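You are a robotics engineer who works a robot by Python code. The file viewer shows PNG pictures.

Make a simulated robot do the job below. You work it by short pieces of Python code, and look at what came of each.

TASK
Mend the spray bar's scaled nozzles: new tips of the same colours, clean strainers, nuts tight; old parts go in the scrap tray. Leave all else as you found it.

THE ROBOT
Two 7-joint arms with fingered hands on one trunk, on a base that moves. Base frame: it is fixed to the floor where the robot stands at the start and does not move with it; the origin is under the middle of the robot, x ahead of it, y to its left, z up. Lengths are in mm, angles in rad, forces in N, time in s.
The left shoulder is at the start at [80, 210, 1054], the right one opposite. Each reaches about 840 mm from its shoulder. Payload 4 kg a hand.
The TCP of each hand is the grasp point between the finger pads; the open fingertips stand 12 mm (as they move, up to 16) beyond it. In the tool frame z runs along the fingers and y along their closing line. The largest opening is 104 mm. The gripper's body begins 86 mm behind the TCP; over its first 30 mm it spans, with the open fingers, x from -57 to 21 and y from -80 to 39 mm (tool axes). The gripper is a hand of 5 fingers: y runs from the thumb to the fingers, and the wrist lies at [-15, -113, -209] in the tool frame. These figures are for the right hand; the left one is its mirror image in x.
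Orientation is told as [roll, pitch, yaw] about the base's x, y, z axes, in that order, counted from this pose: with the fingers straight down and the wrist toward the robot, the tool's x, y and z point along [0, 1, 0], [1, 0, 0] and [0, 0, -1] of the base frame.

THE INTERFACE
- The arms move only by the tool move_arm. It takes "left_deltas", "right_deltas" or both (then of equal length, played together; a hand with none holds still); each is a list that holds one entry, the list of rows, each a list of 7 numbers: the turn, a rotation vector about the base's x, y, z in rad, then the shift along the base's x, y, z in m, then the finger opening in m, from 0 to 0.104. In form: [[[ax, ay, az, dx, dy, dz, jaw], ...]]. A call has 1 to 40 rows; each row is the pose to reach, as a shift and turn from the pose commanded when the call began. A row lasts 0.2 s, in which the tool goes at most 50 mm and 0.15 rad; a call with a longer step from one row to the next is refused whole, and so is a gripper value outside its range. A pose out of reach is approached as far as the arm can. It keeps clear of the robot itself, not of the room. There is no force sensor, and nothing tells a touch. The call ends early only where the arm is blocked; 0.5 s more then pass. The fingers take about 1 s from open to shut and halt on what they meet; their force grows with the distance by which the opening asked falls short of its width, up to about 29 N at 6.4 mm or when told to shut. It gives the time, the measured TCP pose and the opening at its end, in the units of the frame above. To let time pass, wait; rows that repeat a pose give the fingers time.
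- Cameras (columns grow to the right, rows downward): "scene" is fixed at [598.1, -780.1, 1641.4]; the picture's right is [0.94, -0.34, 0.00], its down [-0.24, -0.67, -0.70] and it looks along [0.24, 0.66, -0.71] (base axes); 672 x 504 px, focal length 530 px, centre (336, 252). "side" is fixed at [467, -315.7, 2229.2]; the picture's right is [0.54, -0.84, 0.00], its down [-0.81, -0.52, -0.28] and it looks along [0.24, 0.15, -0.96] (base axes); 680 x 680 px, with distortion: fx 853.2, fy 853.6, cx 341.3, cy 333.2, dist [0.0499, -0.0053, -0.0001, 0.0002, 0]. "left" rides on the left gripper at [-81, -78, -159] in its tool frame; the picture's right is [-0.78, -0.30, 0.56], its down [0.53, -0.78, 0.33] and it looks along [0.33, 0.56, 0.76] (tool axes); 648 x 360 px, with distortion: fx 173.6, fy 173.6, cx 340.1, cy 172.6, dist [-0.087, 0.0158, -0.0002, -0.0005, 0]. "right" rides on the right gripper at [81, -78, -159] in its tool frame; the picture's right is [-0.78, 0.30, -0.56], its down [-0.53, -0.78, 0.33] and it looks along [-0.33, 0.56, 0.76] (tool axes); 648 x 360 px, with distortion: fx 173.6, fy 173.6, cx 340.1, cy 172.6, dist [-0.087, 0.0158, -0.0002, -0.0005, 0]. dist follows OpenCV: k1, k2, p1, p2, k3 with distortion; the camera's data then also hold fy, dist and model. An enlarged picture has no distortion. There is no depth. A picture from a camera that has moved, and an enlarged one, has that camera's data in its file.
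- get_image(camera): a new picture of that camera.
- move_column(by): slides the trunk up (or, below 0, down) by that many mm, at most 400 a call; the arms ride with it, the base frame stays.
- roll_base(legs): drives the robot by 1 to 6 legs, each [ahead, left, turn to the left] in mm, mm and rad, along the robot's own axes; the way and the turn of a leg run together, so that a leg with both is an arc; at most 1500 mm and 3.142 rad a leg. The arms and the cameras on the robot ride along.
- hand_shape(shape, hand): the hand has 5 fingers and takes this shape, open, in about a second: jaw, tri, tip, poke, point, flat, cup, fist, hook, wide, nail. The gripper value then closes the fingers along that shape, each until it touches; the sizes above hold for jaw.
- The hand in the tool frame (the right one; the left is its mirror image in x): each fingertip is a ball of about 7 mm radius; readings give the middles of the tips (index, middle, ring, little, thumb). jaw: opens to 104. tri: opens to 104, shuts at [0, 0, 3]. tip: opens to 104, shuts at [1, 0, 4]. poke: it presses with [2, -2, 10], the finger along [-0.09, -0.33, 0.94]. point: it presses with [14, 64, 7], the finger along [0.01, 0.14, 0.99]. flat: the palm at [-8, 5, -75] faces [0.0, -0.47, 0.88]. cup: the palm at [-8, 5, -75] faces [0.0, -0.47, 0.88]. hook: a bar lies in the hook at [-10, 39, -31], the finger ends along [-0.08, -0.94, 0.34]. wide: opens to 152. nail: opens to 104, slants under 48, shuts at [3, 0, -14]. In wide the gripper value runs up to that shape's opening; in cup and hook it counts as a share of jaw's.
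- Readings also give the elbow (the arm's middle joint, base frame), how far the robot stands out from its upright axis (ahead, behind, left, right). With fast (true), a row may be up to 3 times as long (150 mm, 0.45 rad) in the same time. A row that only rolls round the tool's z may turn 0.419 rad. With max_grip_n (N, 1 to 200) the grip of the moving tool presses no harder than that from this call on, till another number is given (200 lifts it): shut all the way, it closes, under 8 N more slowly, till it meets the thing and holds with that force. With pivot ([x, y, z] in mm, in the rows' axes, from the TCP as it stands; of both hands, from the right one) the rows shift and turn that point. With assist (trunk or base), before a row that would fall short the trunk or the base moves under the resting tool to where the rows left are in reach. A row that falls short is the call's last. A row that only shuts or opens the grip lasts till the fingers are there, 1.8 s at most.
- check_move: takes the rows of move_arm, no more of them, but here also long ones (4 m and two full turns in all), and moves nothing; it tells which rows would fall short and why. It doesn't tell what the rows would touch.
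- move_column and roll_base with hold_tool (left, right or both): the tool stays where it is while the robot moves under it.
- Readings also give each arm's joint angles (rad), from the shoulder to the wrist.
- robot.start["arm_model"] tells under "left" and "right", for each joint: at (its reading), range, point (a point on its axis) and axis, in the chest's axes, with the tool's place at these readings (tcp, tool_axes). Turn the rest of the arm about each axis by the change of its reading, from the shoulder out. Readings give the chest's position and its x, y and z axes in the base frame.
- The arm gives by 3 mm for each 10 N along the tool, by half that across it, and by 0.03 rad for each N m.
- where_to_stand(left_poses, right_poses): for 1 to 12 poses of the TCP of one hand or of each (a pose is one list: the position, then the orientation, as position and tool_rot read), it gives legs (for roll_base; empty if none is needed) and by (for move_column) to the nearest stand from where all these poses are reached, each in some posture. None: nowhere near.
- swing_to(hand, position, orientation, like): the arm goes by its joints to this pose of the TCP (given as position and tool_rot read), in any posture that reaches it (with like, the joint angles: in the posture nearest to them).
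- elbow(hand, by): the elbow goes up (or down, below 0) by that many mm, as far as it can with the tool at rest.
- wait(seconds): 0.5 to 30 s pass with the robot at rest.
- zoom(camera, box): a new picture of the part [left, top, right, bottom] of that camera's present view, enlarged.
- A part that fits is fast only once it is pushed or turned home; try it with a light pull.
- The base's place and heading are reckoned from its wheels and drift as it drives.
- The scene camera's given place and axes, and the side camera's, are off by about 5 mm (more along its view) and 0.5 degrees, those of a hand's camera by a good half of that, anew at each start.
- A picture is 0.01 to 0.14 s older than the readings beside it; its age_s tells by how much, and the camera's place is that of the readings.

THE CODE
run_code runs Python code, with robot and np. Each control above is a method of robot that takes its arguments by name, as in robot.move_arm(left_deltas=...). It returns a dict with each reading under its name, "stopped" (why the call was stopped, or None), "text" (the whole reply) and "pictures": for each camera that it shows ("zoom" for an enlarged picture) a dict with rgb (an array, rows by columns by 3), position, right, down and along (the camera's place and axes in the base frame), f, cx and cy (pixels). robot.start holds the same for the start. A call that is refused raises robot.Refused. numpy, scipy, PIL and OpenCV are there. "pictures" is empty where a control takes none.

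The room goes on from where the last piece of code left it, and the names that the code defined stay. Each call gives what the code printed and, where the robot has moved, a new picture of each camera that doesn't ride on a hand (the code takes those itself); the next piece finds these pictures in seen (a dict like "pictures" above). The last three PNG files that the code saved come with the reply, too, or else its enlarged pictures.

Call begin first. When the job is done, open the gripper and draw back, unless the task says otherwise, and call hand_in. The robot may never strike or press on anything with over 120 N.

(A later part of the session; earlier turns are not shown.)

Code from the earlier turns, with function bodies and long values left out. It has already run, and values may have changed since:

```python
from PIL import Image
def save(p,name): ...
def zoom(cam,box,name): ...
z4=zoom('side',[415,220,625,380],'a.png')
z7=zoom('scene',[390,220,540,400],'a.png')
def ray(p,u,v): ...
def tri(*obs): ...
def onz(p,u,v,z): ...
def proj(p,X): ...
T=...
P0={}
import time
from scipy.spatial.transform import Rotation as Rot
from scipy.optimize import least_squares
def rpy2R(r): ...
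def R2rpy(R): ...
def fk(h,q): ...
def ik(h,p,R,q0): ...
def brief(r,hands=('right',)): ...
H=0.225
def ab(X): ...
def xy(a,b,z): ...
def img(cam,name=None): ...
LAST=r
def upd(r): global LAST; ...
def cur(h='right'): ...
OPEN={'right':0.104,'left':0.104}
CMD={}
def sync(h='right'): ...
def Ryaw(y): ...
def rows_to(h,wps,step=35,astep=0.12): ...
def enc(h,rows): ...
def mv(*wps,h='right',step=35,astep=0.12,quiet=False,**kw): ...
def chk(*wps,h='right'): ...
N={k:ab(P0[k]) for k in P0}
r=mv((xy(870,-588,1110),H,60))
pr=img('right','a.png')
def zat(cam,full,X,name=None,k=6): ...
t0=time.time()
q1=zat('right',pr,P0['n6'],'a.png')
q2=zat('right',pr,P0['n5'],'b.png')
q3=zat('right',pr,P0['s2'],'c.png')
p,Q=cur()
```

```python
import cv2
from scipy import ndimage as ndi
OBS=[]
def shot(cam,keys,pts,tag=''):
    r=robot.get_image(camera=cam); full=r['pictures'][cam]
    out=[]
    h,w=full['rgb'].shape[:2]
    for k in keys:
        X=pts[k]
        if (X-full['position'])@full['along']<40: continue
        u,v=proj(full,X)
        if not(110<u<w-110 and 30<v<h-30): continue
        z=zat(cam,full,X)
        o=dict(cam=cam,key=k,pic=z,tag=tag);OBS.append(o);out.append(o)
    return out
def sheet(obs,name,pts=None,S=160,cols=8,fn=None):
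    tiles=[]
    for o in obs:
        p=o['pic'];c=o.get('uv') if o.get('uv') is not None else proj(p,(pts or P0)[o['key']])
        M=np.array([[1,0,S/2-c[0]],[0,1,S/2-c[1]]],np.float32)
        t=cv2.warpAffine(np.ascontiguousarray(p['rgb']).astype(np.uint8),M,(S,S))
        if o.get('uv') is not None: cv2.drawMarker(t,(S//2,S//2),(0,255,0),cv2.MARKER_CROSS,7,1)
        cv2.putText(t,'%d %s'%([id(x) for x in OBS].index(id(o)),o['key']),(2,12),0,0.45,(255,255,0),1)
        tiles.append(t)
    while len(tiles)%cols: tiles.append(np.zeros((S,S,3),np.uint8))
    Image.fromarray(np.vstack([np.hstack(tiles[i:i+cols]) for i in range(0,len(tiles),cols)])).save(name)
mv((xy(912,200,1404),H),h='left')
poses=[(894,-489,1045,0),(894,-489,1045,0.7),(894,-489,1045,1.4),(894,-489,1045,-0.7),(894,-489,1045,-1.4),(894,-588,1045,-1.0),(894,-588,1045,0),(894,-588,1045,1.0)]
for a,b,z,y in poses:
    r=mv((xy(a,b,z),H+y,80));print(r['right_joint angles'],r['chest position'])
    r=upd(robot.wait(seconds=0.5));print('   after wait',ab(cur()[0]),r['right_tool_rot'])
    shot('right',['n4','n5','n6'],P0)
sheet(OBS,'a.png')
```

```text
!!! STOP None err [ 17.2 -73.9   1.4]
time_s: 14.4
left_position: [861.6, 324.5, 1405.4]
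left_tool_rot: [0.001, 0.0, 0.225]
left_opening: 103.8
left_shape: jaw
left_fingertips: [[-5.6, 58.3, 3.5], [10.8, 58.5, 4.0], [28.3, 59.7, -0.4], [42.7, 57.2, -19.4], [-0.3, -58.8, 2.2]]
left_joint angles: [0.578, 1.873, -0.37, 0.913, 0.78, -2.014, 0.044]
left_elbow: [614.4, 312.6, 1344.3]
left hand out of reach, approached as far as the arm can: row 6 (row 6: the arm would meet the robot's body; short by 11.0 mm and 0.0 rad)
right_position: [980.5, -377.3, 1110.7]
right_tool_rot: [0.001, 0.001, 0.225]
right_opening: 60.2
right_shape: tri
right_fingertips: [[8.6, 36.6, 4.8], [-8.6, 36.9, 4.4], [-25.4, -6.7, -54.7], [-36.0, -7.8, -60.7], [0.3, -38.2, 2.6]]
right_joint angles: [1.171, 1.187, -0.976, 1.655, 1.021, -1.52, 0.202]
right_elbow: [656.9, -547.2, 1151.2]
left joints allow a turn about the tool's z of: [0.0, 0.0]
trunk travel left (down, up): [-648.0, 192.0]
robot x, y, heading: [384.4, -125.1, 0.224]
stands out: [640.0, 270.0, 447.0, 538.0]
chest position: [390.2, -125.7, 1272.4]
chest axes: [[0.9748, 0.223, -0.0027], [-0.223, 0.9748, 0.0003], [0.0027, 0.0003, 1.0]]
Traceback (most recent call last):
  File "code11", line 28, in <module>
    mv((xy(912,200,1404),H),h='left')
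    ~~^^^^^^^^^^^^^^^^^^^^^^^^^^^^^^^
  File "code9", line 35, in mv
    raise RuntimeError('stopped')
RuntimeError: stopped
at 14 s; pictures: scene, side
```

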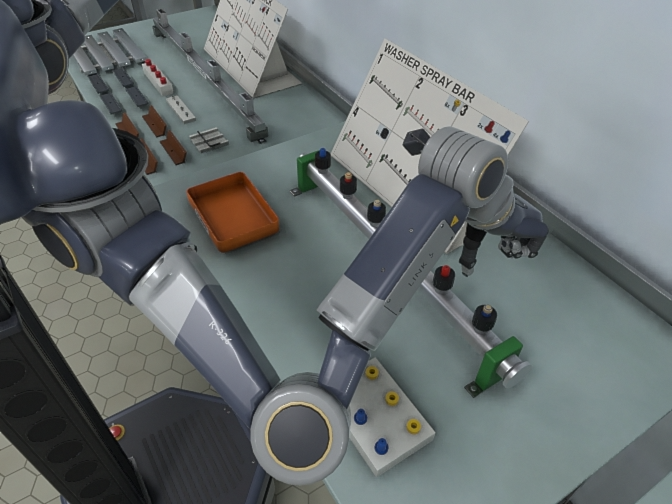

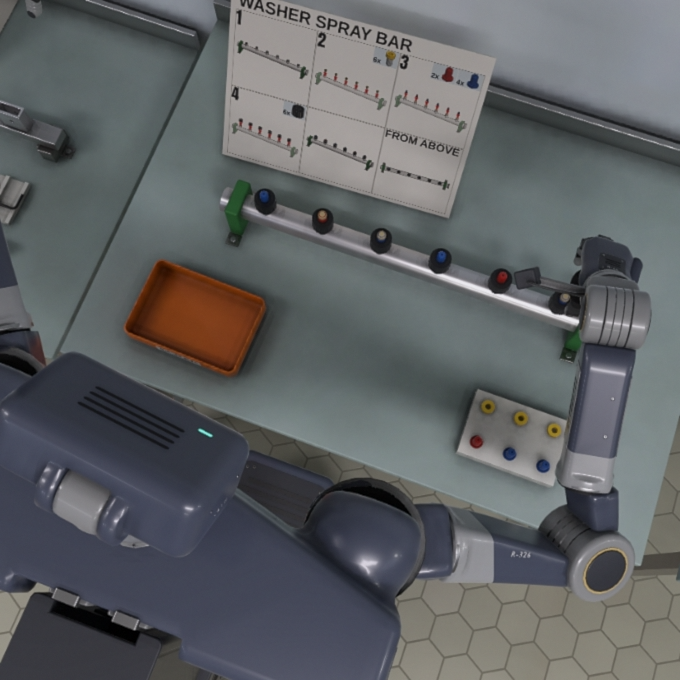

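```python
poses=[(894,-489,1045,0),(894,-489,1045,0.7),(894,-489,1045,1.4),(894,-489,1045,-0.7),(894,-489,1045,-1.4),(894,-588,1045,-1.0),(894,-588,1045,0),(894,-588,1045,1.0)]
for a,b,z,y in poses:
    r=mv((xy(a,b,z),H+y,80));print(r['right_joint angles'],r['chest position'])
    r=upd(robot.wait(seconds=0.5));print('   after wait',ab(cur()[0]),r['right_tool_rot'])
    shot('right',['n4','n5','n6'],P0)
sheet(OBS,'a.png')
```

```text
t=16.2 right abz=[ 895.8 -488.  1044.6] rpy=[-0.001, 0.001, 0.225] open=79.7 err(abz)=[ 1.8  1.  -0.4] erot(mrad)=[-1.  1.  0.]
[0.986, 1.042, -1.122, 1.719, 0.766, -1.449, 0.435] [390.4, -125.2, 1272.4]
   after wait [ 895.5 -488.3 1044.9] [0.001, 0.001, 0.225]
t=18.4 right abz=[ 895.6 -487.7 1046.8] rpy=[0.001, 0.003, 0.926] open=79.7 err(abz)=[1.6 1.3 1.8] erot(mrad)=[-1.2  2.9  1. ]
[1.007, 1.108, -1.065, 1.478, 1.295, -1.389, -0.433] [390.6, -125.5, 1272.7]
   after wait [ 895.5 -487.8 1046.8] [0.002, 0.003, 0.921]
t=20.5 right abz=[ 895.8 -487.5 1046.4] rpy=[0.003, -0.006, 1.627] open=79.7 err(abz)=[1.8 1.5 1.4] erot(mrad)=[6.4 1.9 2. ]
[0.829, 1.223, -1.007, 1.073, 1.613, -1.662, -1.222] [389.0, -124.4, 1274.0]
   after wait [ 895.8 -487.4 1046.4] [0.004, -0.006, 1.622]
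t=25.0 right abz=[ 895.5 -487.6 1046.5] rpy=[0.003, -0.001, -0.474] open=79.7 err(abz)=[1.5 1.4 1.5] erot(mrad)=[ 1.7 -2.7  1. ]
[0.775, 1.082, -1.152, 1.695, 0.431, -1.812, 1.183] [390.8, -124.7, 1272.9]
   after wait [ 895.1 -488.  1046.3] [0.001, -0.001, -0.474]
t=27.2 right abz=[ 895.6 -488.1 1046.3] rpy=[-0.003, 0.002, -1.175] open=79.7 err(abz)=[1.6 0.9 1.3] erot(mrad)=[1.5 3.3 0. ]
[0.6, 1.388, -1.417, 1.405, 0.782, -2.019, 2.007] [390.2, -125.4, 1274.2]
   after wait [ 895.7 -487.8 1046.3] [-0.003, 0.002, -1.173]
t=28.9 right abz=[ 895.1 -588.4 1046.8] rpy=[-0.001, 0.004, -0.773] open=79.7 err(abz)=[ 1.1 -0.4  1.8] erot(mrad)=[2.8 3.  2. ]
[0.983, 1.463, -1.522, 1.555, 0.817, -1.606, 1.538] [390.9, -125.7, 1274.1]
   after wait [ 895.  -588.6 1047.1] [-0.003, 0.001, -0.775]
t=32.2 right abz=[ 894.9 -586.5 1045.1] rpy=[0.004, -0.002, 0.224] open=79.7 err(abz)=[0.9 1.5 0.1] erot(mrad)=[ 4. -2. -1.]
[1.269, 1.433, -1.496, 1.58, 1.223, -1.026, 0.356] [391.3, -125.8, 1273.4]
   after wait [ 894.7 -586.7 1045.3] [0.003, -0.002, 0.221]
t=34.9 right abz=[ 894.9 -586.2 1045.1] rpy=[0.004, -0.001, 1.225] open=79.7 err(abz)=[0.9 1.8 0.1] erot(mrad)=[3.  2.8 0. ]
[1.096, 1.379, -1.314, 1.073, 1.847, -1.384, -1.084] [390.7, -126.2, 1274.2]
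   after wait [ 894.9 -586.4 1045.5] [0.004, -0.001, 1.224]
at 35 s; pictures: scene, side, a.png
```

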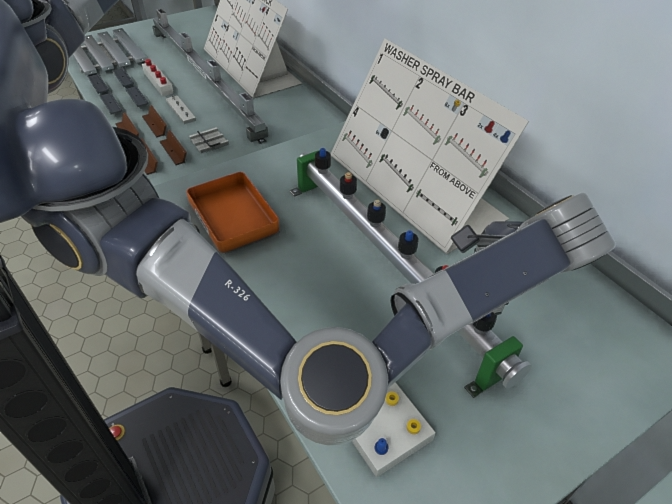

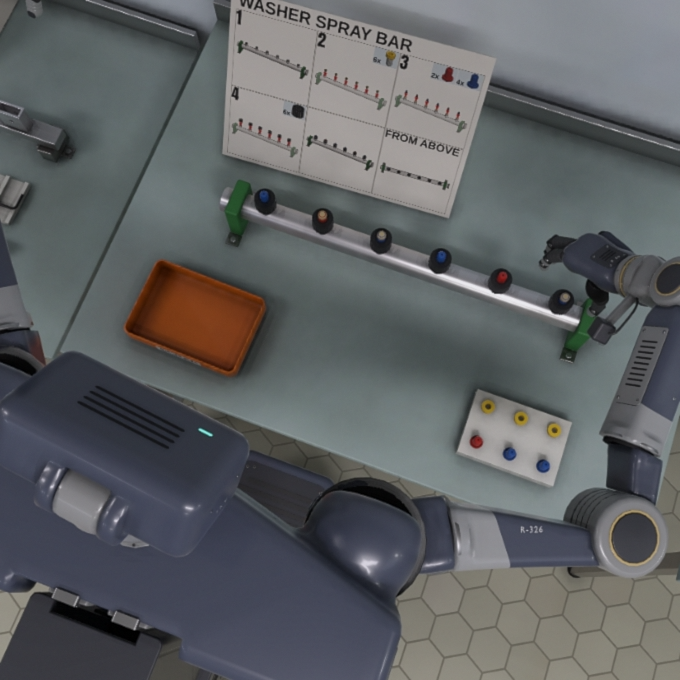

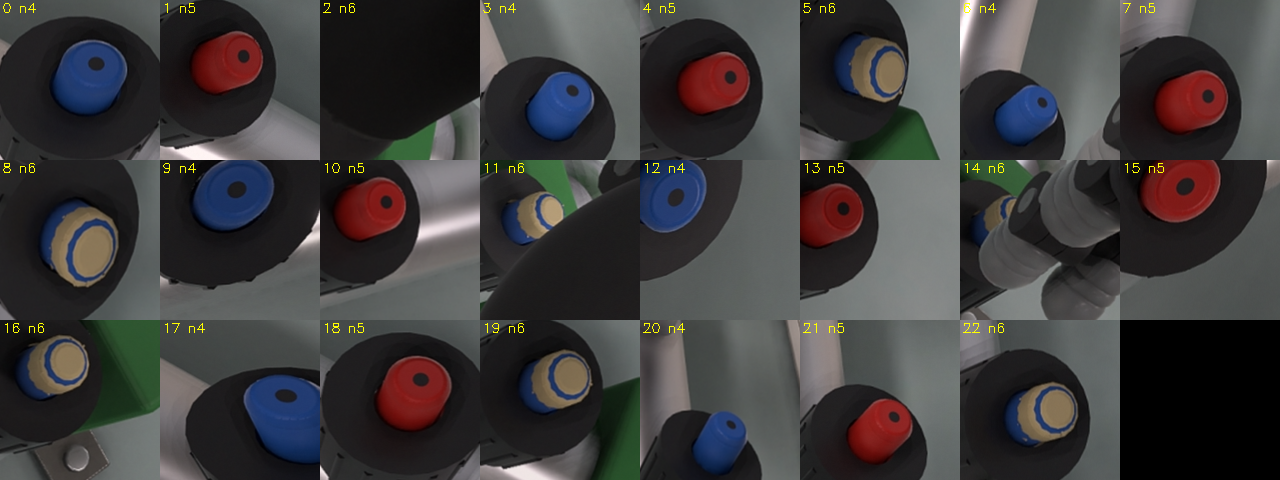

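```python
def cmask(rgb,c):
    R,G,B=[rgb[...,i].astype(float) for i in range(3)]
    if c=='red': return (R>1.9*G+8)&(R>1.9*B+8)
    if c=='blue': return (B>1.5*R+12)&(B>1.15*G)
    if c=='yellow': return (R>1.9*B+15)&(G>1.6*B+10)&(R<1.6*G)
COL={'n1':'blue','n2':'red','n3':'blue','n4':'blue','n5':'red','n6':'blue','red':'red','b1':'blue','b2':'blue','s1':'yellow','s2':'yellow','s3':'yellow'}
def dot(p,c,near,rad=90,amin=25):
    m=cmask(p['rgb'],c);holes=ndi.binary_fill_holes(m)&~m
    L,n=ndi.label(holes);best=None
    for i in range(1,n+1):
        ys,xs=np.nonzero(L==i)
        if len(xs)<amin: continue
        C=np.cov(xs,ys);fill=len(xs)/(4*np.pi*np.sqrt(max(np.linalg.det(C),1e-6)))
        d=np.hypot(xs.mean()-near[0],ys.mean()-near[1])
        if fill>0.93 and d<rad and (best is None or d<best[0]): best=(d,np.array([xs.mean(),ys.mean()]))
    return None if best is None else best[1]
mv((xy(800,-588,1060),H,80))
for a,b,z,y in [(690,-590,975,0),(690,-590,975,0.8),(690,-590,975,-0.8),(660,-660,975,0.3)]:
    r=mv((xy(a,b,z),H+y,80))
    r=upd(robot.wait(seconds=0.5))
    shot('right',['red','b1','b2'],P0)
for o in OBS: o['uv']=dot(o['pic'],COL[o['key']],proj(o['pic'],P0[o['key']]),rad=130)
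sheet(OBS,'a.png')
```

```text
t=37.5 right abz=[ 801.  -588.2 1059.6] rpy=[0.001, -0.003, 0.224] open=79.7 err(abz)=[ 1.  -0.2 -0.4] erot(mrad)=[ 1. -3. -1.]
t=39.2 right abz=[ 690.1 -587.9  976. ] rpy=[0.001, 0.001, 0.227] open=79.8 err(abz)=[0.1 2.1 1. ] erot(mrad)=[1. 1. 2.]
t=40.3 right abz=[ 691.  -587.9  976.2] rpy=[-0.001, 0.003, 0.28] open=79.8 err(abz)=[1.  2.1 1.2] erot(mrad)=[  -2.2    2.4 -745. ]
t=44.0 right abz=[ 690.9 -588.1  976.4] rpy=[-0.001, -0.001, -1.32] open=79.8 err(abz)=[0.9 1.9 1.4] erot(mrad)=[  -1.3    0.5 -745. ]
!!! STOP None err [ 2.2 13.1  0.7]
time_s: 46.8
left_position: [861.7, 326.1, 1405.0]
left_tool_rot: [0.001, 0.0, 0.225]
left_opening: 103.8
left_shape: jaw
left_fingertips: [[-5.6, 58.3, 3.5], [10.8, 58.5, 4.0], [28.3, 59.7, -0.4], [42.7, 57.2, -19.4], [-0.3, -58.8, 2.2]]
left_joint angles: [0.571, 1.871, -0.363, 0.908, 0.766, -2.014, 0.038]
left_elbow: [616.2, 310.4, 1339.6]
right_position: [792.8, -483.0, 975.7]
right_tool_rot: [-0.005, 0.002, -0.382]
right_opening: 79.8
right_shape: tri
right_fingertips: [[9.0, 46.9, 4.3], [-8.2, 46.9, 4.4], [-25.4, -6.7, -54.7], [-36.0, -7.8, -60.7], [-0.2, -49.1, 2.6]]
right_joint angles: [1.861, 1.791, -2.135, 2.199, 0.616, -0.74, 1.466]
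right_elbow: [473.4, -601.8, 1347.8]
right hand out of reach, approached as far as the arm can: row 9 (row 9: the arm would meet the robot's body; short by 4.0 mm and 0.052 rad)
right joints allow a turn about the tool's z of: [1.92, 0.0]
trunk travel left (down, up): [-648.0, 192.0]
robot x, y, heading: [384.4, -125.1, 0.224]
stands out: [640.0, 270.0, 445.0, 542.0]
chest position: [388.1, -125.4, 1273.1]
chest axes: [[0.9748, 0.223, -0.0021], [-0.223, 0.9748, 0.0004], [0.0021, 0.0001, 1.0]]
Traceback (most recent call last):
  File "code13", line 20, in <module>
    r=mv((xy(a,b,z),H+y,80))
  File "code9", line 35, in mv
    raise RuntimeError('stopped')
RuntimeError: stopped
at 47 s; pictures: scene, side, 093_zoom.png, 094_zoom.png, 095_zoom.png
```

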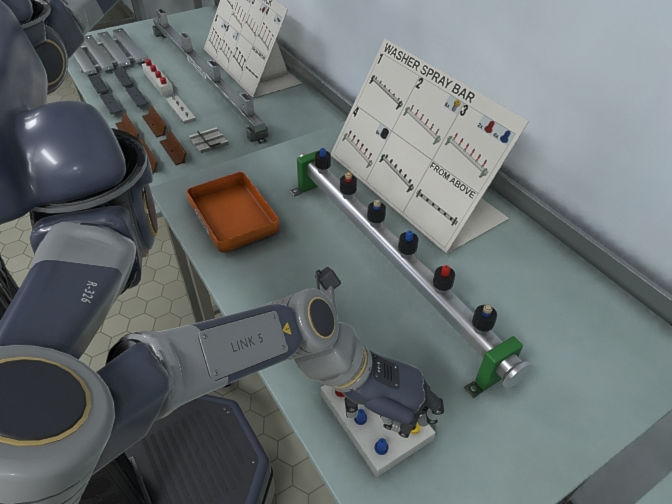

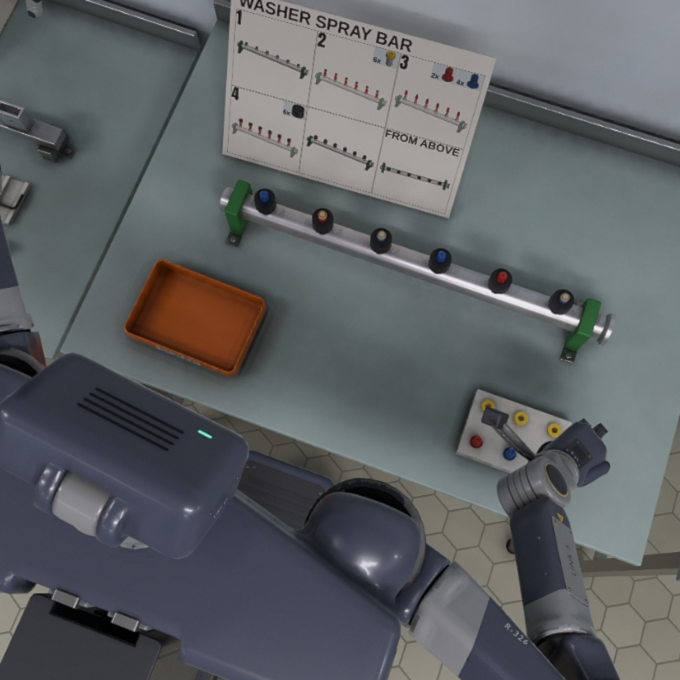

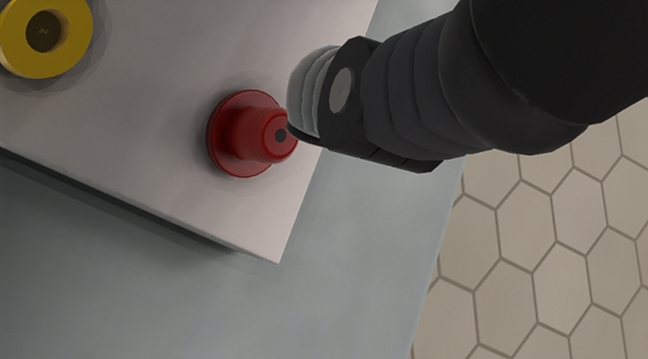

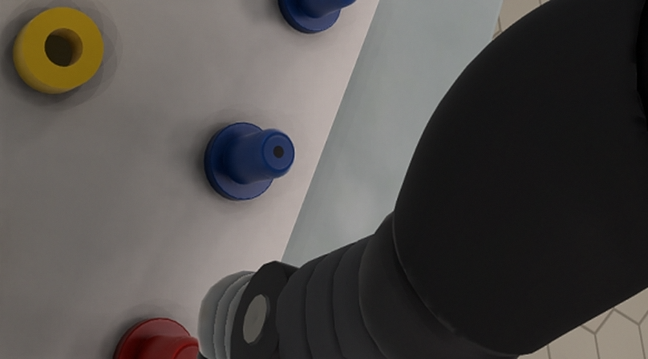

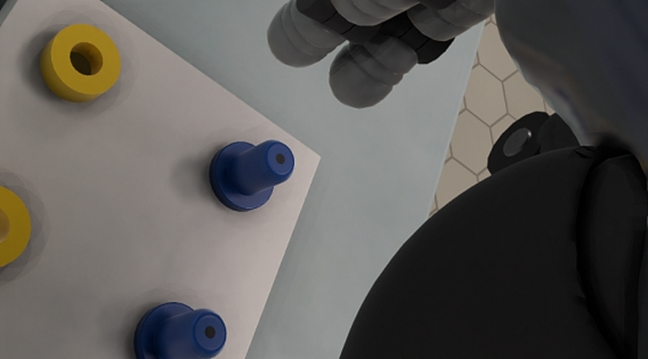

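```python
def mv(*wps,h='right',step=35,astep=0.12,quiet=False,**kw):
    rows=rows_to(h,wps,step,astep)
    while rows:
        ch,rows=rows[:36],rows[36:]
        r=upd(robot.move_arm(**{h+'_deltas':enc(h,ch)},**kw))
        CMD[h]=(ch[-1][0],ch[-1][1]);OPEN[h]=ch[-1][2]
        p,Q=cur(h)
        e=p-CMD[h][0];er=Rot.from_matrix(Q@CMD[h][1].T).as_rotvec()
        if r['stopped'] or np.linalg.norm(e)>12 or 'out of reach' in r['text'] or np.linalg.norm(er)>0.15:
            print('!!! STOP',r['stopped'],'err',ab(e),er*1000);print('\n'.join(l for l in r['text'].split('\n') if not l.startswith(('left_' if h=='right' else 'right_','chest','robot x','stands','trunk'))));sync(h)
            raise RuntimeError('stopped')
    if not quiet: print('t=%.1f %s abz=%s yaw-H=%.3f open=%.1f err=%s erot=%s elb_z=%.0f'%(r['time_s'],h,ab(p),r[h+'_tool_rot'][2]-H,r[h+'_opening'],ab(e),ab(er)*1000,r[h+'_elbow'][2]))
    return r
sync()
mv((xy(700,-620,1000),None))
r=upd(robot.elbow(hand='right',by=-150));print(r['right_joint angles'],r['right_elbow']);sync()
for o in OBS: o['uv']=dot(o['pic'],COL[o['key']],proj(o['pic'],P0[o['key']]),rad=130)
sheet(OBS,'a.png')
```

```text
t=48.3 right abz=[ 701.4 -620.7  999.4] yaw-H=-0.609 open=79.8 err=[ 1.4 -0.7 -0.6] erot=[ 1.4  0.2 -2. ] elb_z=1350
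[1.864, 1.337, -1.777, 2.206, 0.696, -1.213, 1.089] [470.3, -604.3, 1211.8]
at 50 s; pictures: scene, side, a.png
```

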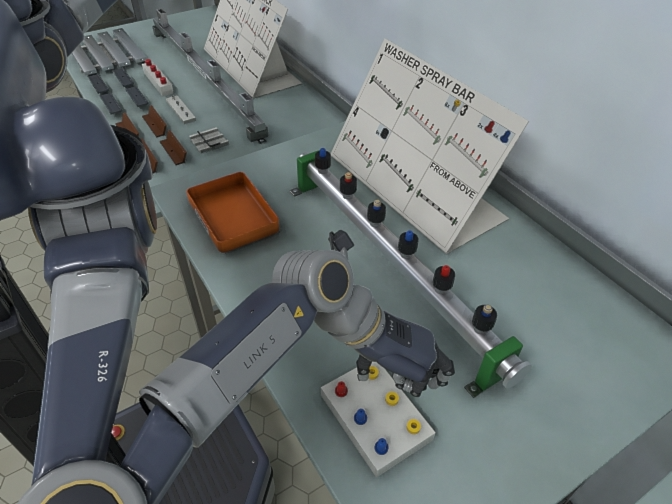

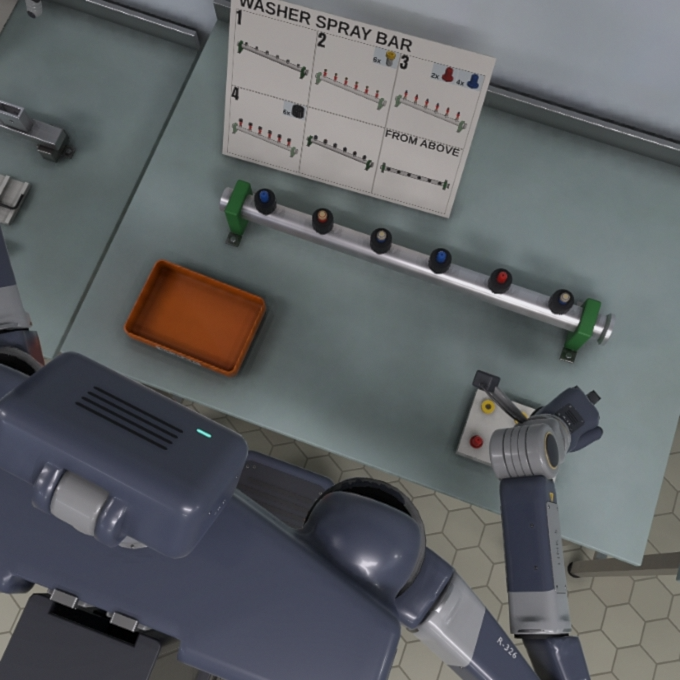

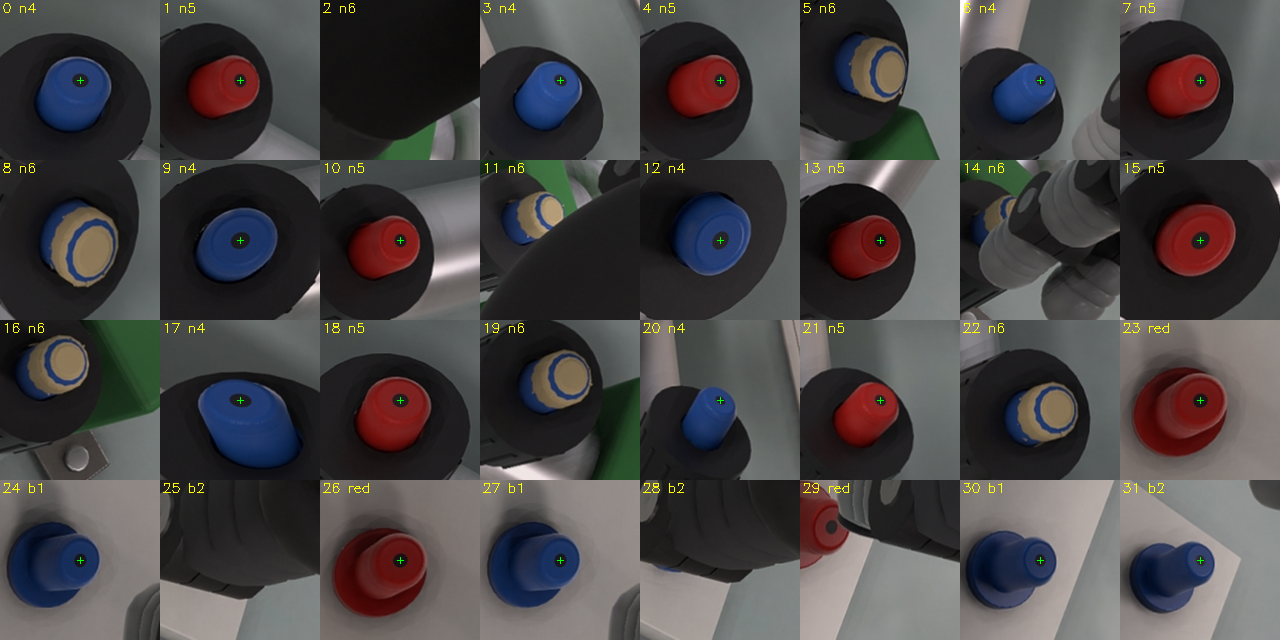

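```python
def cap(p,near,rad=90):
    R,G,B=[p['rgb'][...,i].astype(float) for i in range(3)]
    m=(R>1.2*B)&(G>1.08*B)&(R>G)&(R<1.45*G)&(R>70)
    m=ndi.binary_opening(m,iterations=1)
    L,n=ndi.label(m);best=None
    for i in range(1,n+1):
        ys,xs=np.nonzero(L==i)
        if len(xs)<120: continue
        C=np.cov(xs,ys);fill=len(xs)/(4*np.pi*np.sqrt(max(np.linalg.det(C),1e-6)))
        d=np.hypot(xs.mean()-near[0],ys.mean()-near[1])
        if fill>0.97 and d<rad and (best is None or d<best[0]): best=(d,np.array([xs.mean(),ys.mean()]))
    return None if best is None else best[1]
for i in (5,8,16,19,22): OBS[i]['uv']=cap(OBS[i]['pic'],proj(OBS[i]['pic'],P0['n6']));print(OBS[i]['uv'])
OBS[29]['uv']=np.array([281.,135.5])
CAL={'right':np.zeros(6),'left':np.zeros(6),'scene':np.zeros(6),'side':np.zeros(6)}
def fix(p,c):
    if isinstance(c,str): c=CAL[c]
    B=np.array([p['right'],p['down'],p['along']]).T
    U,_,Vt=np.linalg.svd(B);B=U@Vt
    B2=B@Rot.from_rotvec(c[:3]/1000).as_matrix()
    q=dict(p);q['position']=np.array(p['position'])+B@c[3:];q['right'],q['down'],q['along']=B2.T
    return q
PT=dict(P0)
def bundle(obs,cams=('right',),verbose=True):
    obs=[o for o in obs if o.get('uv') is not None and o['cam'] in cams]
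    keys=sorted({o['key'] for o in obs})
    x0=np.r_[np.concatenate([CAL[c] for c in cams]),np.concatenate([PT[k] for k in keys])]
    nc=6*len(cams)
    def res(x,prior=True):
        out=[]
        for o in obs:
            i=cams.index(o['cam']);p=fix(o['pic'],x[6*i:6*i+6]);j=nc+3*keys.index(o['key']);X=x[j:j+3]
            dep=(X-p['position'])@p['along']
            out.append((proj(p,X)-o['uv'])*dep/p['f'])
        out=np.concatenate(out)
        if not prior: return out
        pr=[x[6*i:6*i+6]*(np.r_[[.4/5]*3,[.4/3]*3] if c in('left','right') else np.r_[[.4/15]*3,[.4/10]*3]) for i,c in enumerate(cams)]
        return np.r_[out,np.concatenate(pr),0.02*(x[nc:]-np.concatenate([P0[k] for k in keys]))]
    s=least_squares(res,x0,loss='soft_l1',f_scale=0.7)
    for i,c in enumerate(cams): CAL[c]=s.x[6*i:6*i+6]
    for j,k in enumerate(keys): PT[k]=s.x[nc+3*j:nc+3*j+3]
    rr=res(s.x,False).reshape(-1,2)
    if verbose:
        for c in cams: print(c,CAL[c])
        for k in keys: print(k,ab(PT[k]),sum(o['key']==k for o in obs),'d vs P0',ab(PT[k]-P0[k]))
        print('rms',np.sqrt((rr**2).mean()),np.linalg.norm(rr,axis=1))
bundle(OBS)
```

```text
[332.8 164.3]
[347.8 179.4]
[313.4 135.7]
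[337.8 147.1]
[346.7 183. ]
right [ 0.4  0.7 -4.2  2.1  0.9 -1.1]
b1 [ 660.9 -596.4  900.8] 3 d vs P0 [  6.7  -4.6 -10.5]
b2 [ 663.8 -646.9  906.8] 1 d vs P0 [10.2 -1.  -3.9]
n4 [ 901.4 -392.7  989.9] 7 d vs P0 [ 7.3 -1.8 -6.5]
n5 [ 901.5 -492.2  989.8] 8 d vs P0 [ 7.4 -2.7 -4.1]
n6 [ 901.4 -591.5  989.6] 5 d vs P0 [ 6.9 -3.6 -0.9]
red [ 660.9 -541.3  901.2] 3 d vs P0 [  6.5  -3.6 -10.9]
rms 0.3736801681679492 [0.4 0.3 0.4 0.5 0.7 0.5 0.6 0.6 0.8 0.7 0.5 0.4 0.2 0.4 0.4 0.3 0.3 0.2 0.1 0.3 1.1 1.  0.3 0.4 0.5 0.7 0. ]
at 50 s; pictures: none, as the robot has not moved
```

```python
for k in ('n1','n2','n3'): PT[k]=xy(901.4,-591.5+99.4*(6-int(k[1])),989.8)
for k,b in (('s1',-541.3),('s2',-596.4),('s3',-651.4)): PT[k]=xy(721,b,885)
PT['b2']=xy(660.9,-651.4,901)
n0=len(OBS)
def detect(o):
    k=o['key'];near=proj(fix(o['pic'],o['cam']),PT[k])
    o['uv']=cap(o['pic'],near,50) if k in('n2','n3','n6') else dot(o['pic'],COL[k],near,50)
for a,b,z,y in [(730,-620,960,-0.6),(730,-620,960,0.2),(780,-500,1060,0.2),(901,-293,1045,0.9),(901,-293,1045,0),(901,-194,1045,-0.7),(901,-194,1045,0.8)]:
    r=mv((xy(a,b,z),H+y,80))
    if a==780: continue
    r=upd(robot.wait(seconds=0.5))
    for o in shot('right',['s1','s2','s3'] if a<800 else ['n1','n2','n3','n4'],PT): detect(o)
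sheet(OBS[n0:],'a.png',PT)
```

```text
t=50.6 right abz=[ 728.7 -619.4  961.5] yaw-H=-0.597 open=79.8 err=[-1.3  0.6  1.5] erot=[ 1.9 -6.1  3. ] elb_z=1182
t=53.7 right abz=[ 727.9 -620.7  961.2] yaw-H=0.201 open=79.8 err=[-2.1 -0.7  1.2] erot=[ 4.5 -2.1  1. ] elb_z=1298
t=56.3 right abz=[ 778.4 -499.9 1060.8] yaw-H=0.201 open=79.8 err=[-1.6  0.1  0.8] erot=[ 4.5 -2.1  1. ] elb_z=1344
t=58.4 right abz=[ 899.3 -293.3 1046.4] yaw-H=0.903 open=79.8 err=[-1.7 -0.3  1.4] erot=[8.3 2.4 3. ] elb_z=1287
t=60.8 right abz=[ 901.  -294.1 1046.2] yaw-H=0.003 open=79.8 err=[-0.  -1.1  1.2] erot=[ 5. -9.  3.] elb_z=1344
t=63.1 right abz=[ 900.3 -194.2 1045.9] yaw-H=-0.697 open=79.8 err=[-0.7 -0.2  0.9] erot=[ 2.3 -1.9  3. ] elb_z=1324
t=66.7 right abz=[ 901.  -195.3 1046.1] yaw-H=0.799 open=79.8 err=[ 0.  -1.3  1.1] erot=[ 3.5  2.2 -1. ] elb_z=1306
at 67 s; pictures: scene, side, a.png
```

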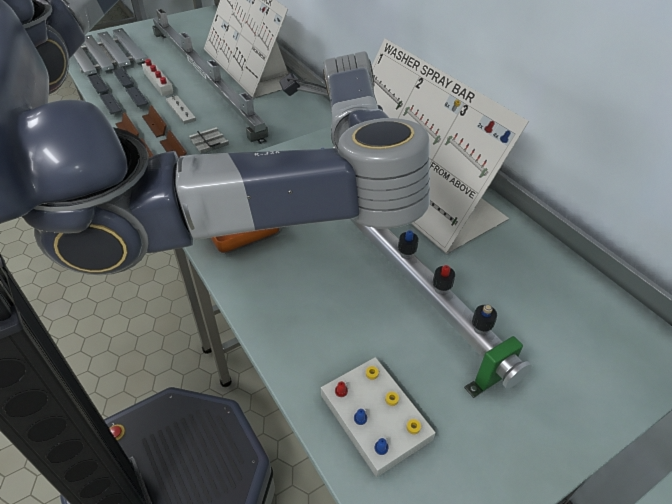

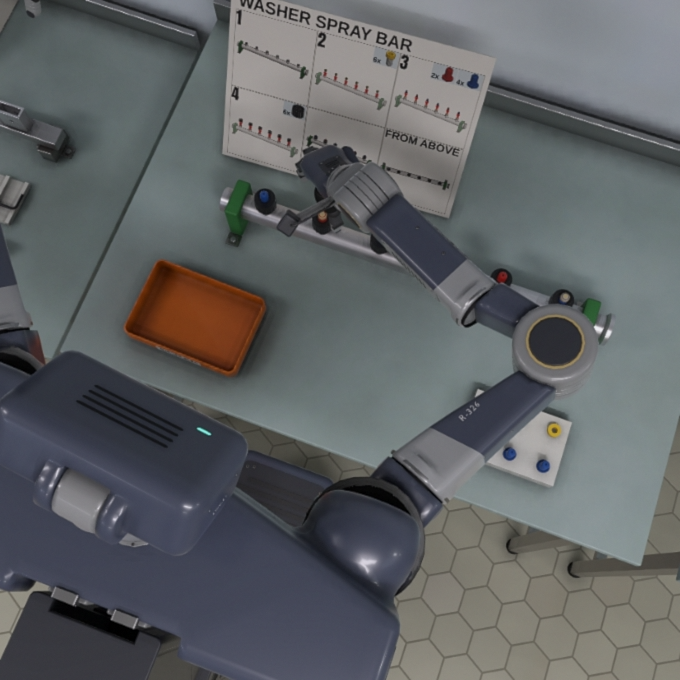

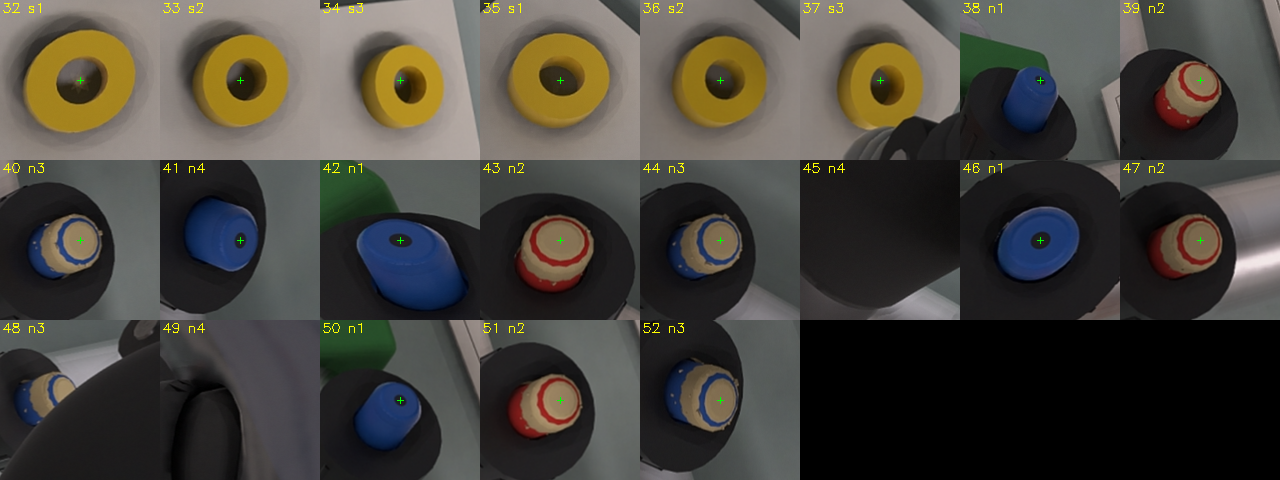

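```python
for i,d in {32:(2,0),33:(6,0),34:(10,4),35:(2,-2),36:(2,0),37:(7,4)}.items(): OBS[i]['uv']=OBS[i]['uv']+d
for k,o in T.items():
    kk='n4' if k=='n4b' else k
    for cam,(p,u,v) in zip(('side','scene'),o):
        uv=np.array([u,v],float)
        if kk in COL and kk[0]!='s':
            d=cap(p,uv,8) if kk in('n2','n3','n6') else dot(p,COL[kk],uv,6,amin=6)
            if d is not None: uv=d
        OBS.append(dict(cam=cam,key=kk,pic=p,uv=uv,tag='fixed'))
bundle(OBS,('right','scene','side'))
def draw(p,cam,circles,name=None,sc=2,pts=()):
    q=fix(p,cam);im=cv2.resize(np.ascontiguousarray(p['rgb']).astype(np.uint8),None,fx=sc,fy=sc,interpolation=cv2.INTER_CUBIC)
    for c in circles:
        X,r=c[0],c[1];col=c[2] if len(c)>2 else (0,255,0)
        for t in np.linspace(0,2*np.pi,40,endpoint=False):
            u,v=(proj(q,X+r*np.array([np.cos(t),np.sin(t),0]))+.5)*sc-.5
            cv2.circle(im,(int(round(u)),int(round(v))),1,col,-1)
    for X in pts:
        u,v=(proj(q,X)+.5)*sc-.5;cv2.drawMarker(im,(int(round(u)),int(round(v))),(255,0,255),cv2.MARKER_CROSS,9,1)
    if name: Image.fromarray(im).save(name)
    return im
def at(k,z): return np.r_[PT[k][:2],z]
w1=zat('scene',seen['scene'],PT['n6']-[0,0,30],k=8);w2=zat('scene',seen['scene'],(PT['b1']+PT['s2'])/2,k=8)
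draw(w1,'scene',[(at('n6',973),18),(at('n6',943),18),(at('n6',973),7)],'a.png')
draw(w2,'scene',[(at('b1',877),11),(at('b1',881),11),(at('s2',877),11),(at('s2',885),11)],'b.png')
```

```text
right [-2.2  0.4 -0.7  2.7  0.1 -2.4]
scene [ -4.9   3.3 -11.5   6.   -1.9  -3. ]
side [ 2.2  0.4 -0.7 -0.7  2.2 -9.8]
b1 [ 660.8 -596.   901.5] 5 d vs P0 [ 6.6 -4.2 -9.9]
b2 [ 660.7 -650.9  900.9] 3 d vs P0 [ 7.1 -5.  -9.8]
bolt1 [860.2 -39.  859.2] 2 d vs P0 [  9.6   6.1 -15.8]
bolt2 [ 857.1 -644.   859.5] 2 d vs P0 [ 8.1 -4.9 -5.2]
c1 [ 745.  -517.7  878.1] 2 d vs P0 [ 7.7 -3.1 -9.6]
c2 [ 744.3 -675.3  878.1] 2 d vs P0 [ 7.6 -5.3 -7. ]
c3 [ 636.6 -674.9  878.1] 2 d vs P0 [  7.   -5.5 -10.6]
c3b [ 636.6 -675.5  855.4] 2 d vs P0 [  7.2  -5.6 -11.4]
c4 [ 637.6 -517.3  877.7] 2 d vs P0 [  6.7  -3.  -12.3]
n1 [903.4 -91.8 990.5] 6 d vs P0 [  8.9   4.7 -11.1]
n2 [ 903.1 -191.8  990.3] 6 d vs P0 [ 8.7  2.4 -7.9]
n3 [ 902.4 -291.9  990.1] 5 d vs P0 [ 8.4  0.4 -6.9]
n4 [ 901.8 -392.1  990.4] 12 d vs P0 [ 7.7 -1.2 -5.9]
n5 [ 901.6 -492.   990.1] 10 d vs P0 [ 7.5 -2.6 -3.8]
n6 [ 901.3 -591.9  989.5] 7 d vs P0 [ 6.8 -4.1 -1.1]
red [ 661.  -540.9  901.6] 5 d vs P0 [  6.6  -3.2 -10.5]
s1 [ 721.4 -541.1  886. ] 4 d vs P0 [ 7.3 -3.4 -9.8]
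s2 [ 721.1 -596.3  885.9] 4 d vs P0 [ 7.3 -4.2 -8.8]
s3 [ 720.9 -651.2  886.8] 4 d vs P0 [ 7.7 -5.  -8.3]
rms 0.33297353631133714 [0.5 0.5 0.6 0.7 1.1 0.3 0.4 0.3 0.9 0.8 0.6 0.3 0.2 0.3 0.7 0.7 0.6 0.5 0.3 0.4 1.2 1.2 0.2 0.1 0.5 0.6 0.1 0.1 0.2 0.4 0.3 0.6 0.2 0.  0.3 0.2 0.1 0.7 1.1
 1.  0.1 0.1 1.1 1.  1.3 0.2 0.1 0.2 0.2 0.2 0.1 0.2 0.3 0.2 0.4 0.2 0.3 0.3 0.1 0.1 0.1 0.1 0.1 0.2 0.1 0.3 0.1 0.3 0.1 0.2 0.2 0.2 0.2 0.2 0.2 0.3 0.3 0.
 0.  0.  0.  0.  0.  0.1 0.1]
at 67 s; pictures: a.png, b.png
```

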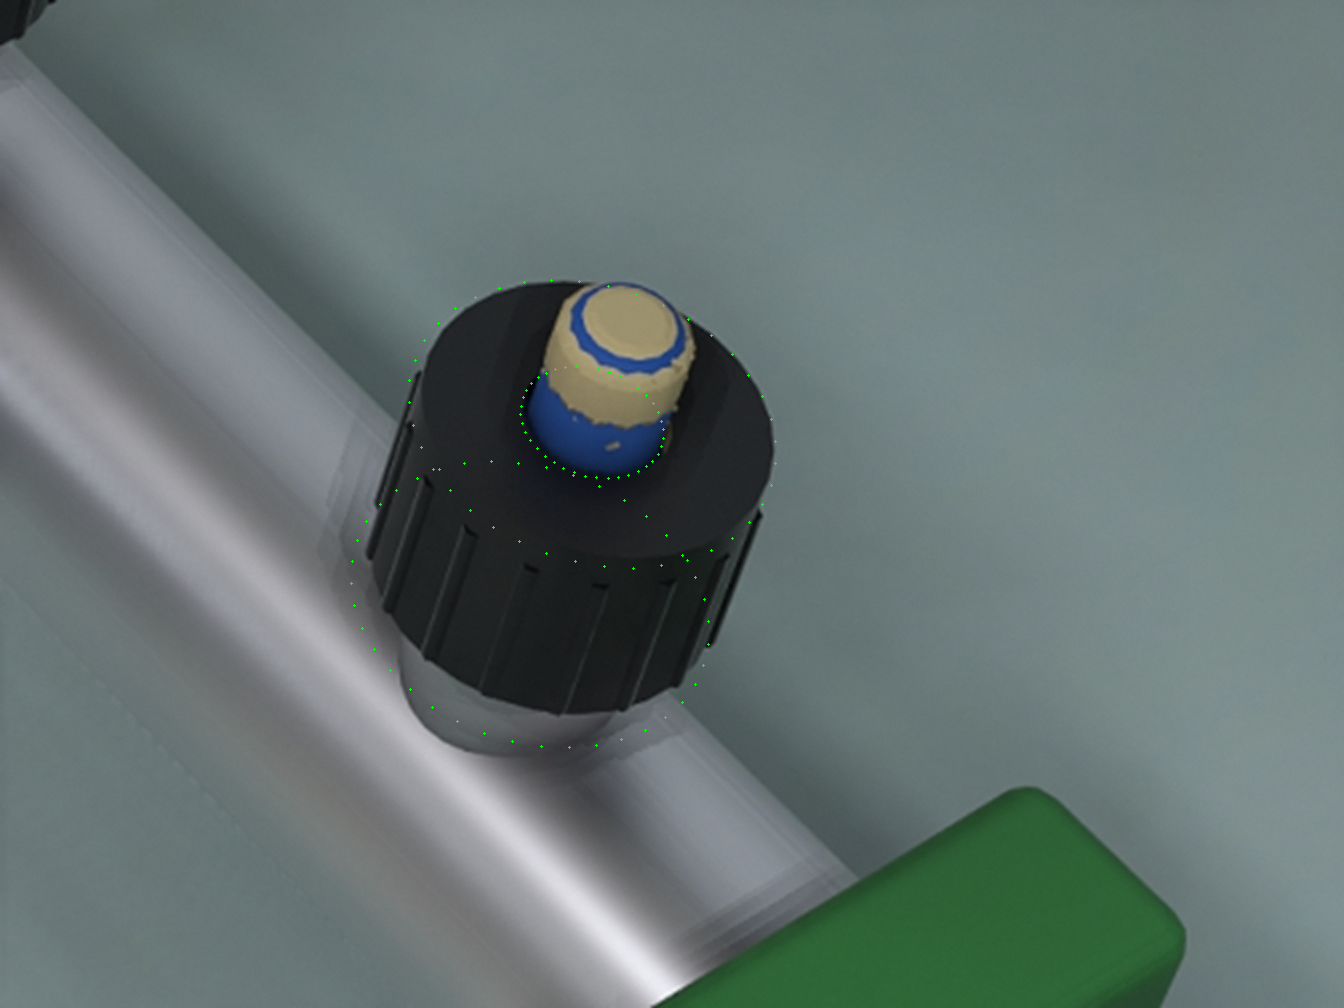

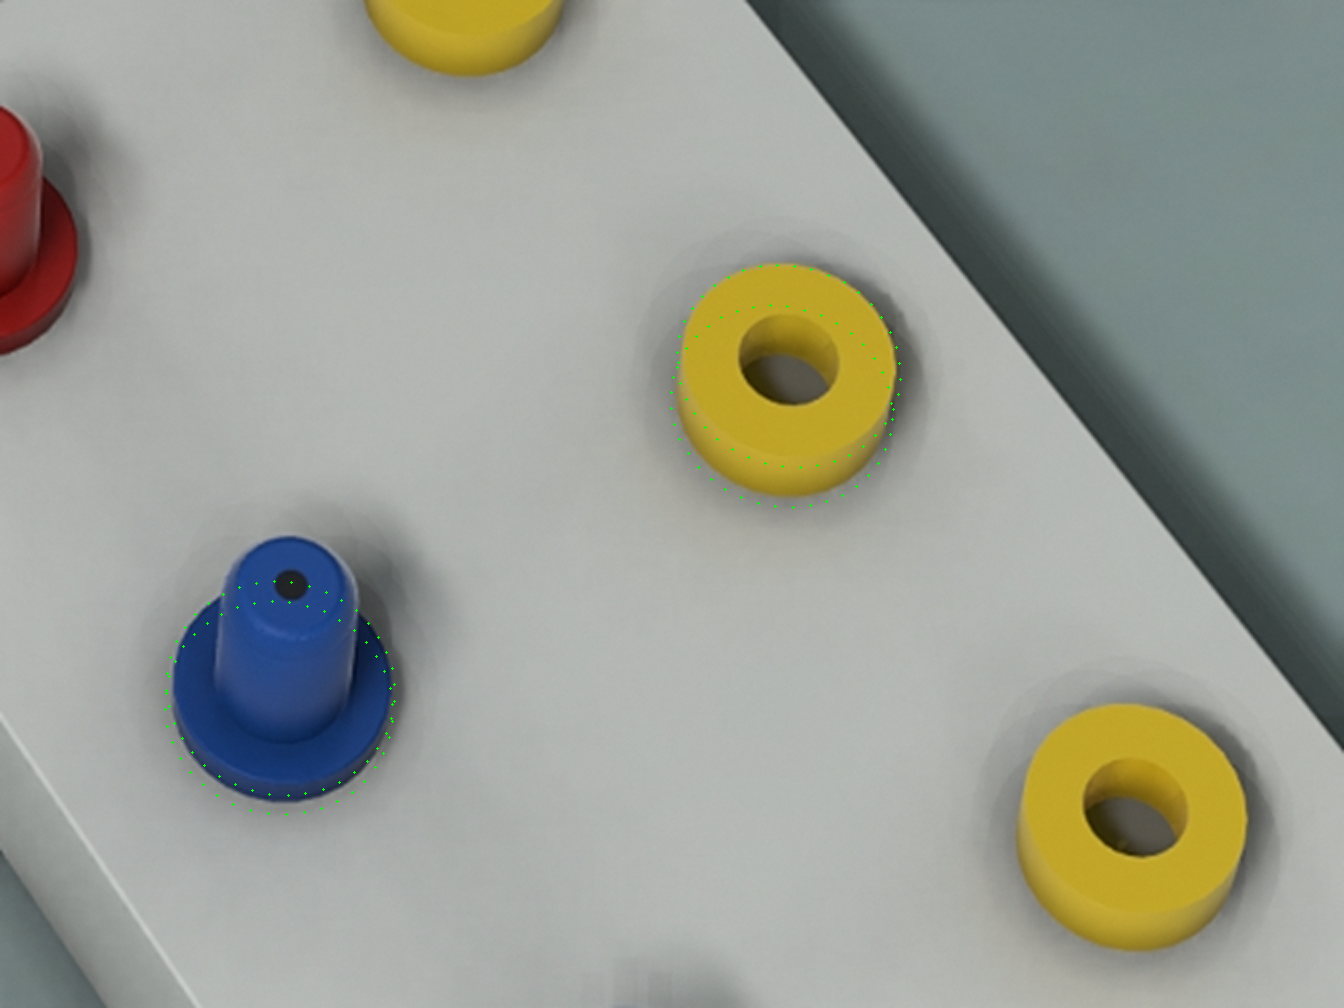

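```python
X,e=tri((fix(z4,'side'),601,347),(fix(z7,'scene'),498,349));print('bracket top',ab(X),e)
X,e=tri((fix(z4,'side'),560,335),(fix(z7,'scene'),472,326));print('bracket top',ab(X),e)
def fine(P,R,o=None,h='right',n=2,tol=0.35,quiet=False):
    if np.isscalar(R): R=Ryaw(R)
    for i in range(n):
        p,Q=cur(h)
        if np.linalg.norm(p-P)<tol and np.linalg.norm(Rot.from_matrix(Q@R.T).as_rotvec())<0.005: break
        sync(h);mv((P,R,o),h=h,quiet=True)
    p,Q=cur(h)
    if not quiet: print('fine: err',ab(p-P),ab(Rot.from_matrix(Q@R.T).as_rotvec())*1000,'open',LAST[h+'_opening'])
mv((at('n6',1045),H,62))
r=upd(robot.elbow(hand='right',by=-80));print(r['right_joint angles'],r['right_elbow'])
chk((at('n6',1010),H-1.3),(at('n6',965),H-1.3),(at('n6',965),H+1.5))
```

```text
bracket top [ 931.2 -654.1  939.5] [np.float64(0.20149274087676464), np.float64(0.20149274087714883)]
bracket top [ 931.5 -634.   937.4] [np.float64(0.4789752250692745), np.float64(0.4789752250694045)]
t=70.0 right abz=[ 902.1 -593.1 1045.5] yaw-H=0.002 open=61.9 err=[ 0.8 -1.2  0.5] erot=[ 7. -2.  2.] elb_z=1302
[1.258, 1.477, -1.503, 1.543, 1.283, -1.012, 0.326] [646.4, -578.0, 1234.8]
every row is in reach
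right fingertips at the last pose, as now bent (base frame): [[996.0, -340.0, 963.0], [1013.0, -338.0, 963.0], [1036.0, -380.0, 1021.0], [1048.0, -379.0, 1028.0], [1016.0, -415.0, 963.0]]
at 71 s; pictures: scene, side
```

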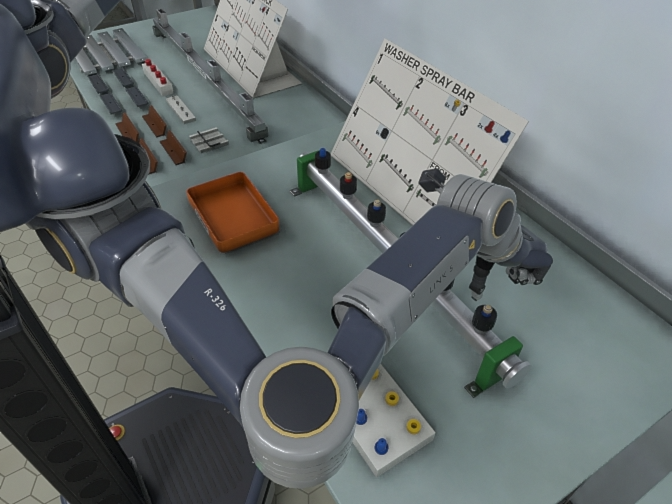

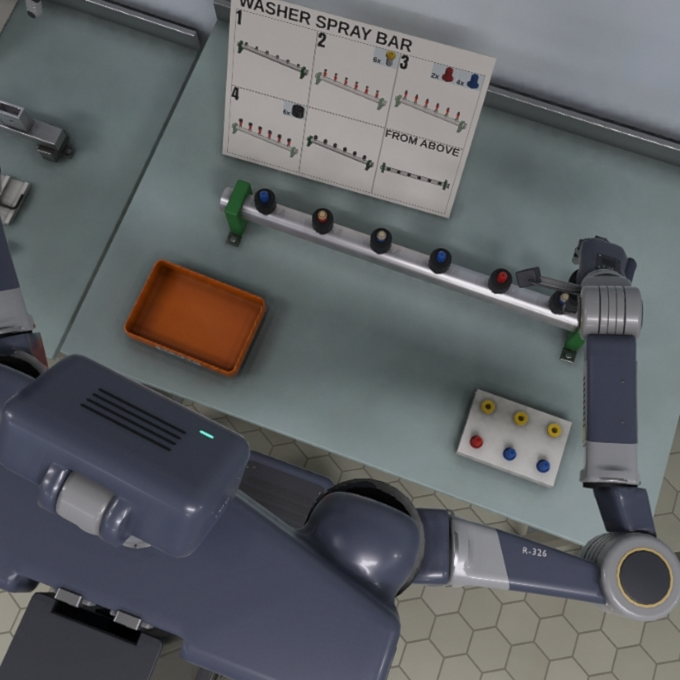

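```python
def tcpview(name=None,h='right',X=None,k=5):
    full=img(h);p,Q=cur(h)
    return zat(h,full,p+Q@np.array([0,0,4.]) if X is None else X,name,k=k)
def fixedview(cam,X,name=None,k=6):
    return zat(cam,fix(robot.start['pictures'][cam],cam),X,name,k=k)
mv((at('n6',1010),H-1.0,62));fine(at('n6',1005),H-1.0)
mv((at('n6',965),H-1.0),step=12);fine(at('n6',965),H-1.0)
v=tcpview();draw(v,'right',[(at('n6',974),17.3)],'a.png',pts=[cur()[0]+cur()[1]@np.array(f) for f in LAST['right_fingertips']])
w=fixedview('scene',at('n6',965),'b.png')
```

```text
t=73.8 right abz=[ 901.  -591.4 1011.9] yaw-H=-0.997 open=61.9 err=[-0.4  0.5  1.9] erot=[-2.2 -0.2  3. ] elb_z=1225
fine: err [ 0.9  1.5 -1.4] [ 3.3 -1.5 -4. ] open 61.9
t=76.2 right abz=[ 901.5 -590.5  964.9] yaw-H=-1.004 open=61.9 err=[ 0.2  1.4 -0.1] erot=[ 3.3 -1.5 -4. ] elb_z=1202
fine: err [-0.3  2.2 -1.8] [ 0.5 -0.8  5. ] open 61.9
at 77 s; pictures: scene, side, a.png, b.png
```

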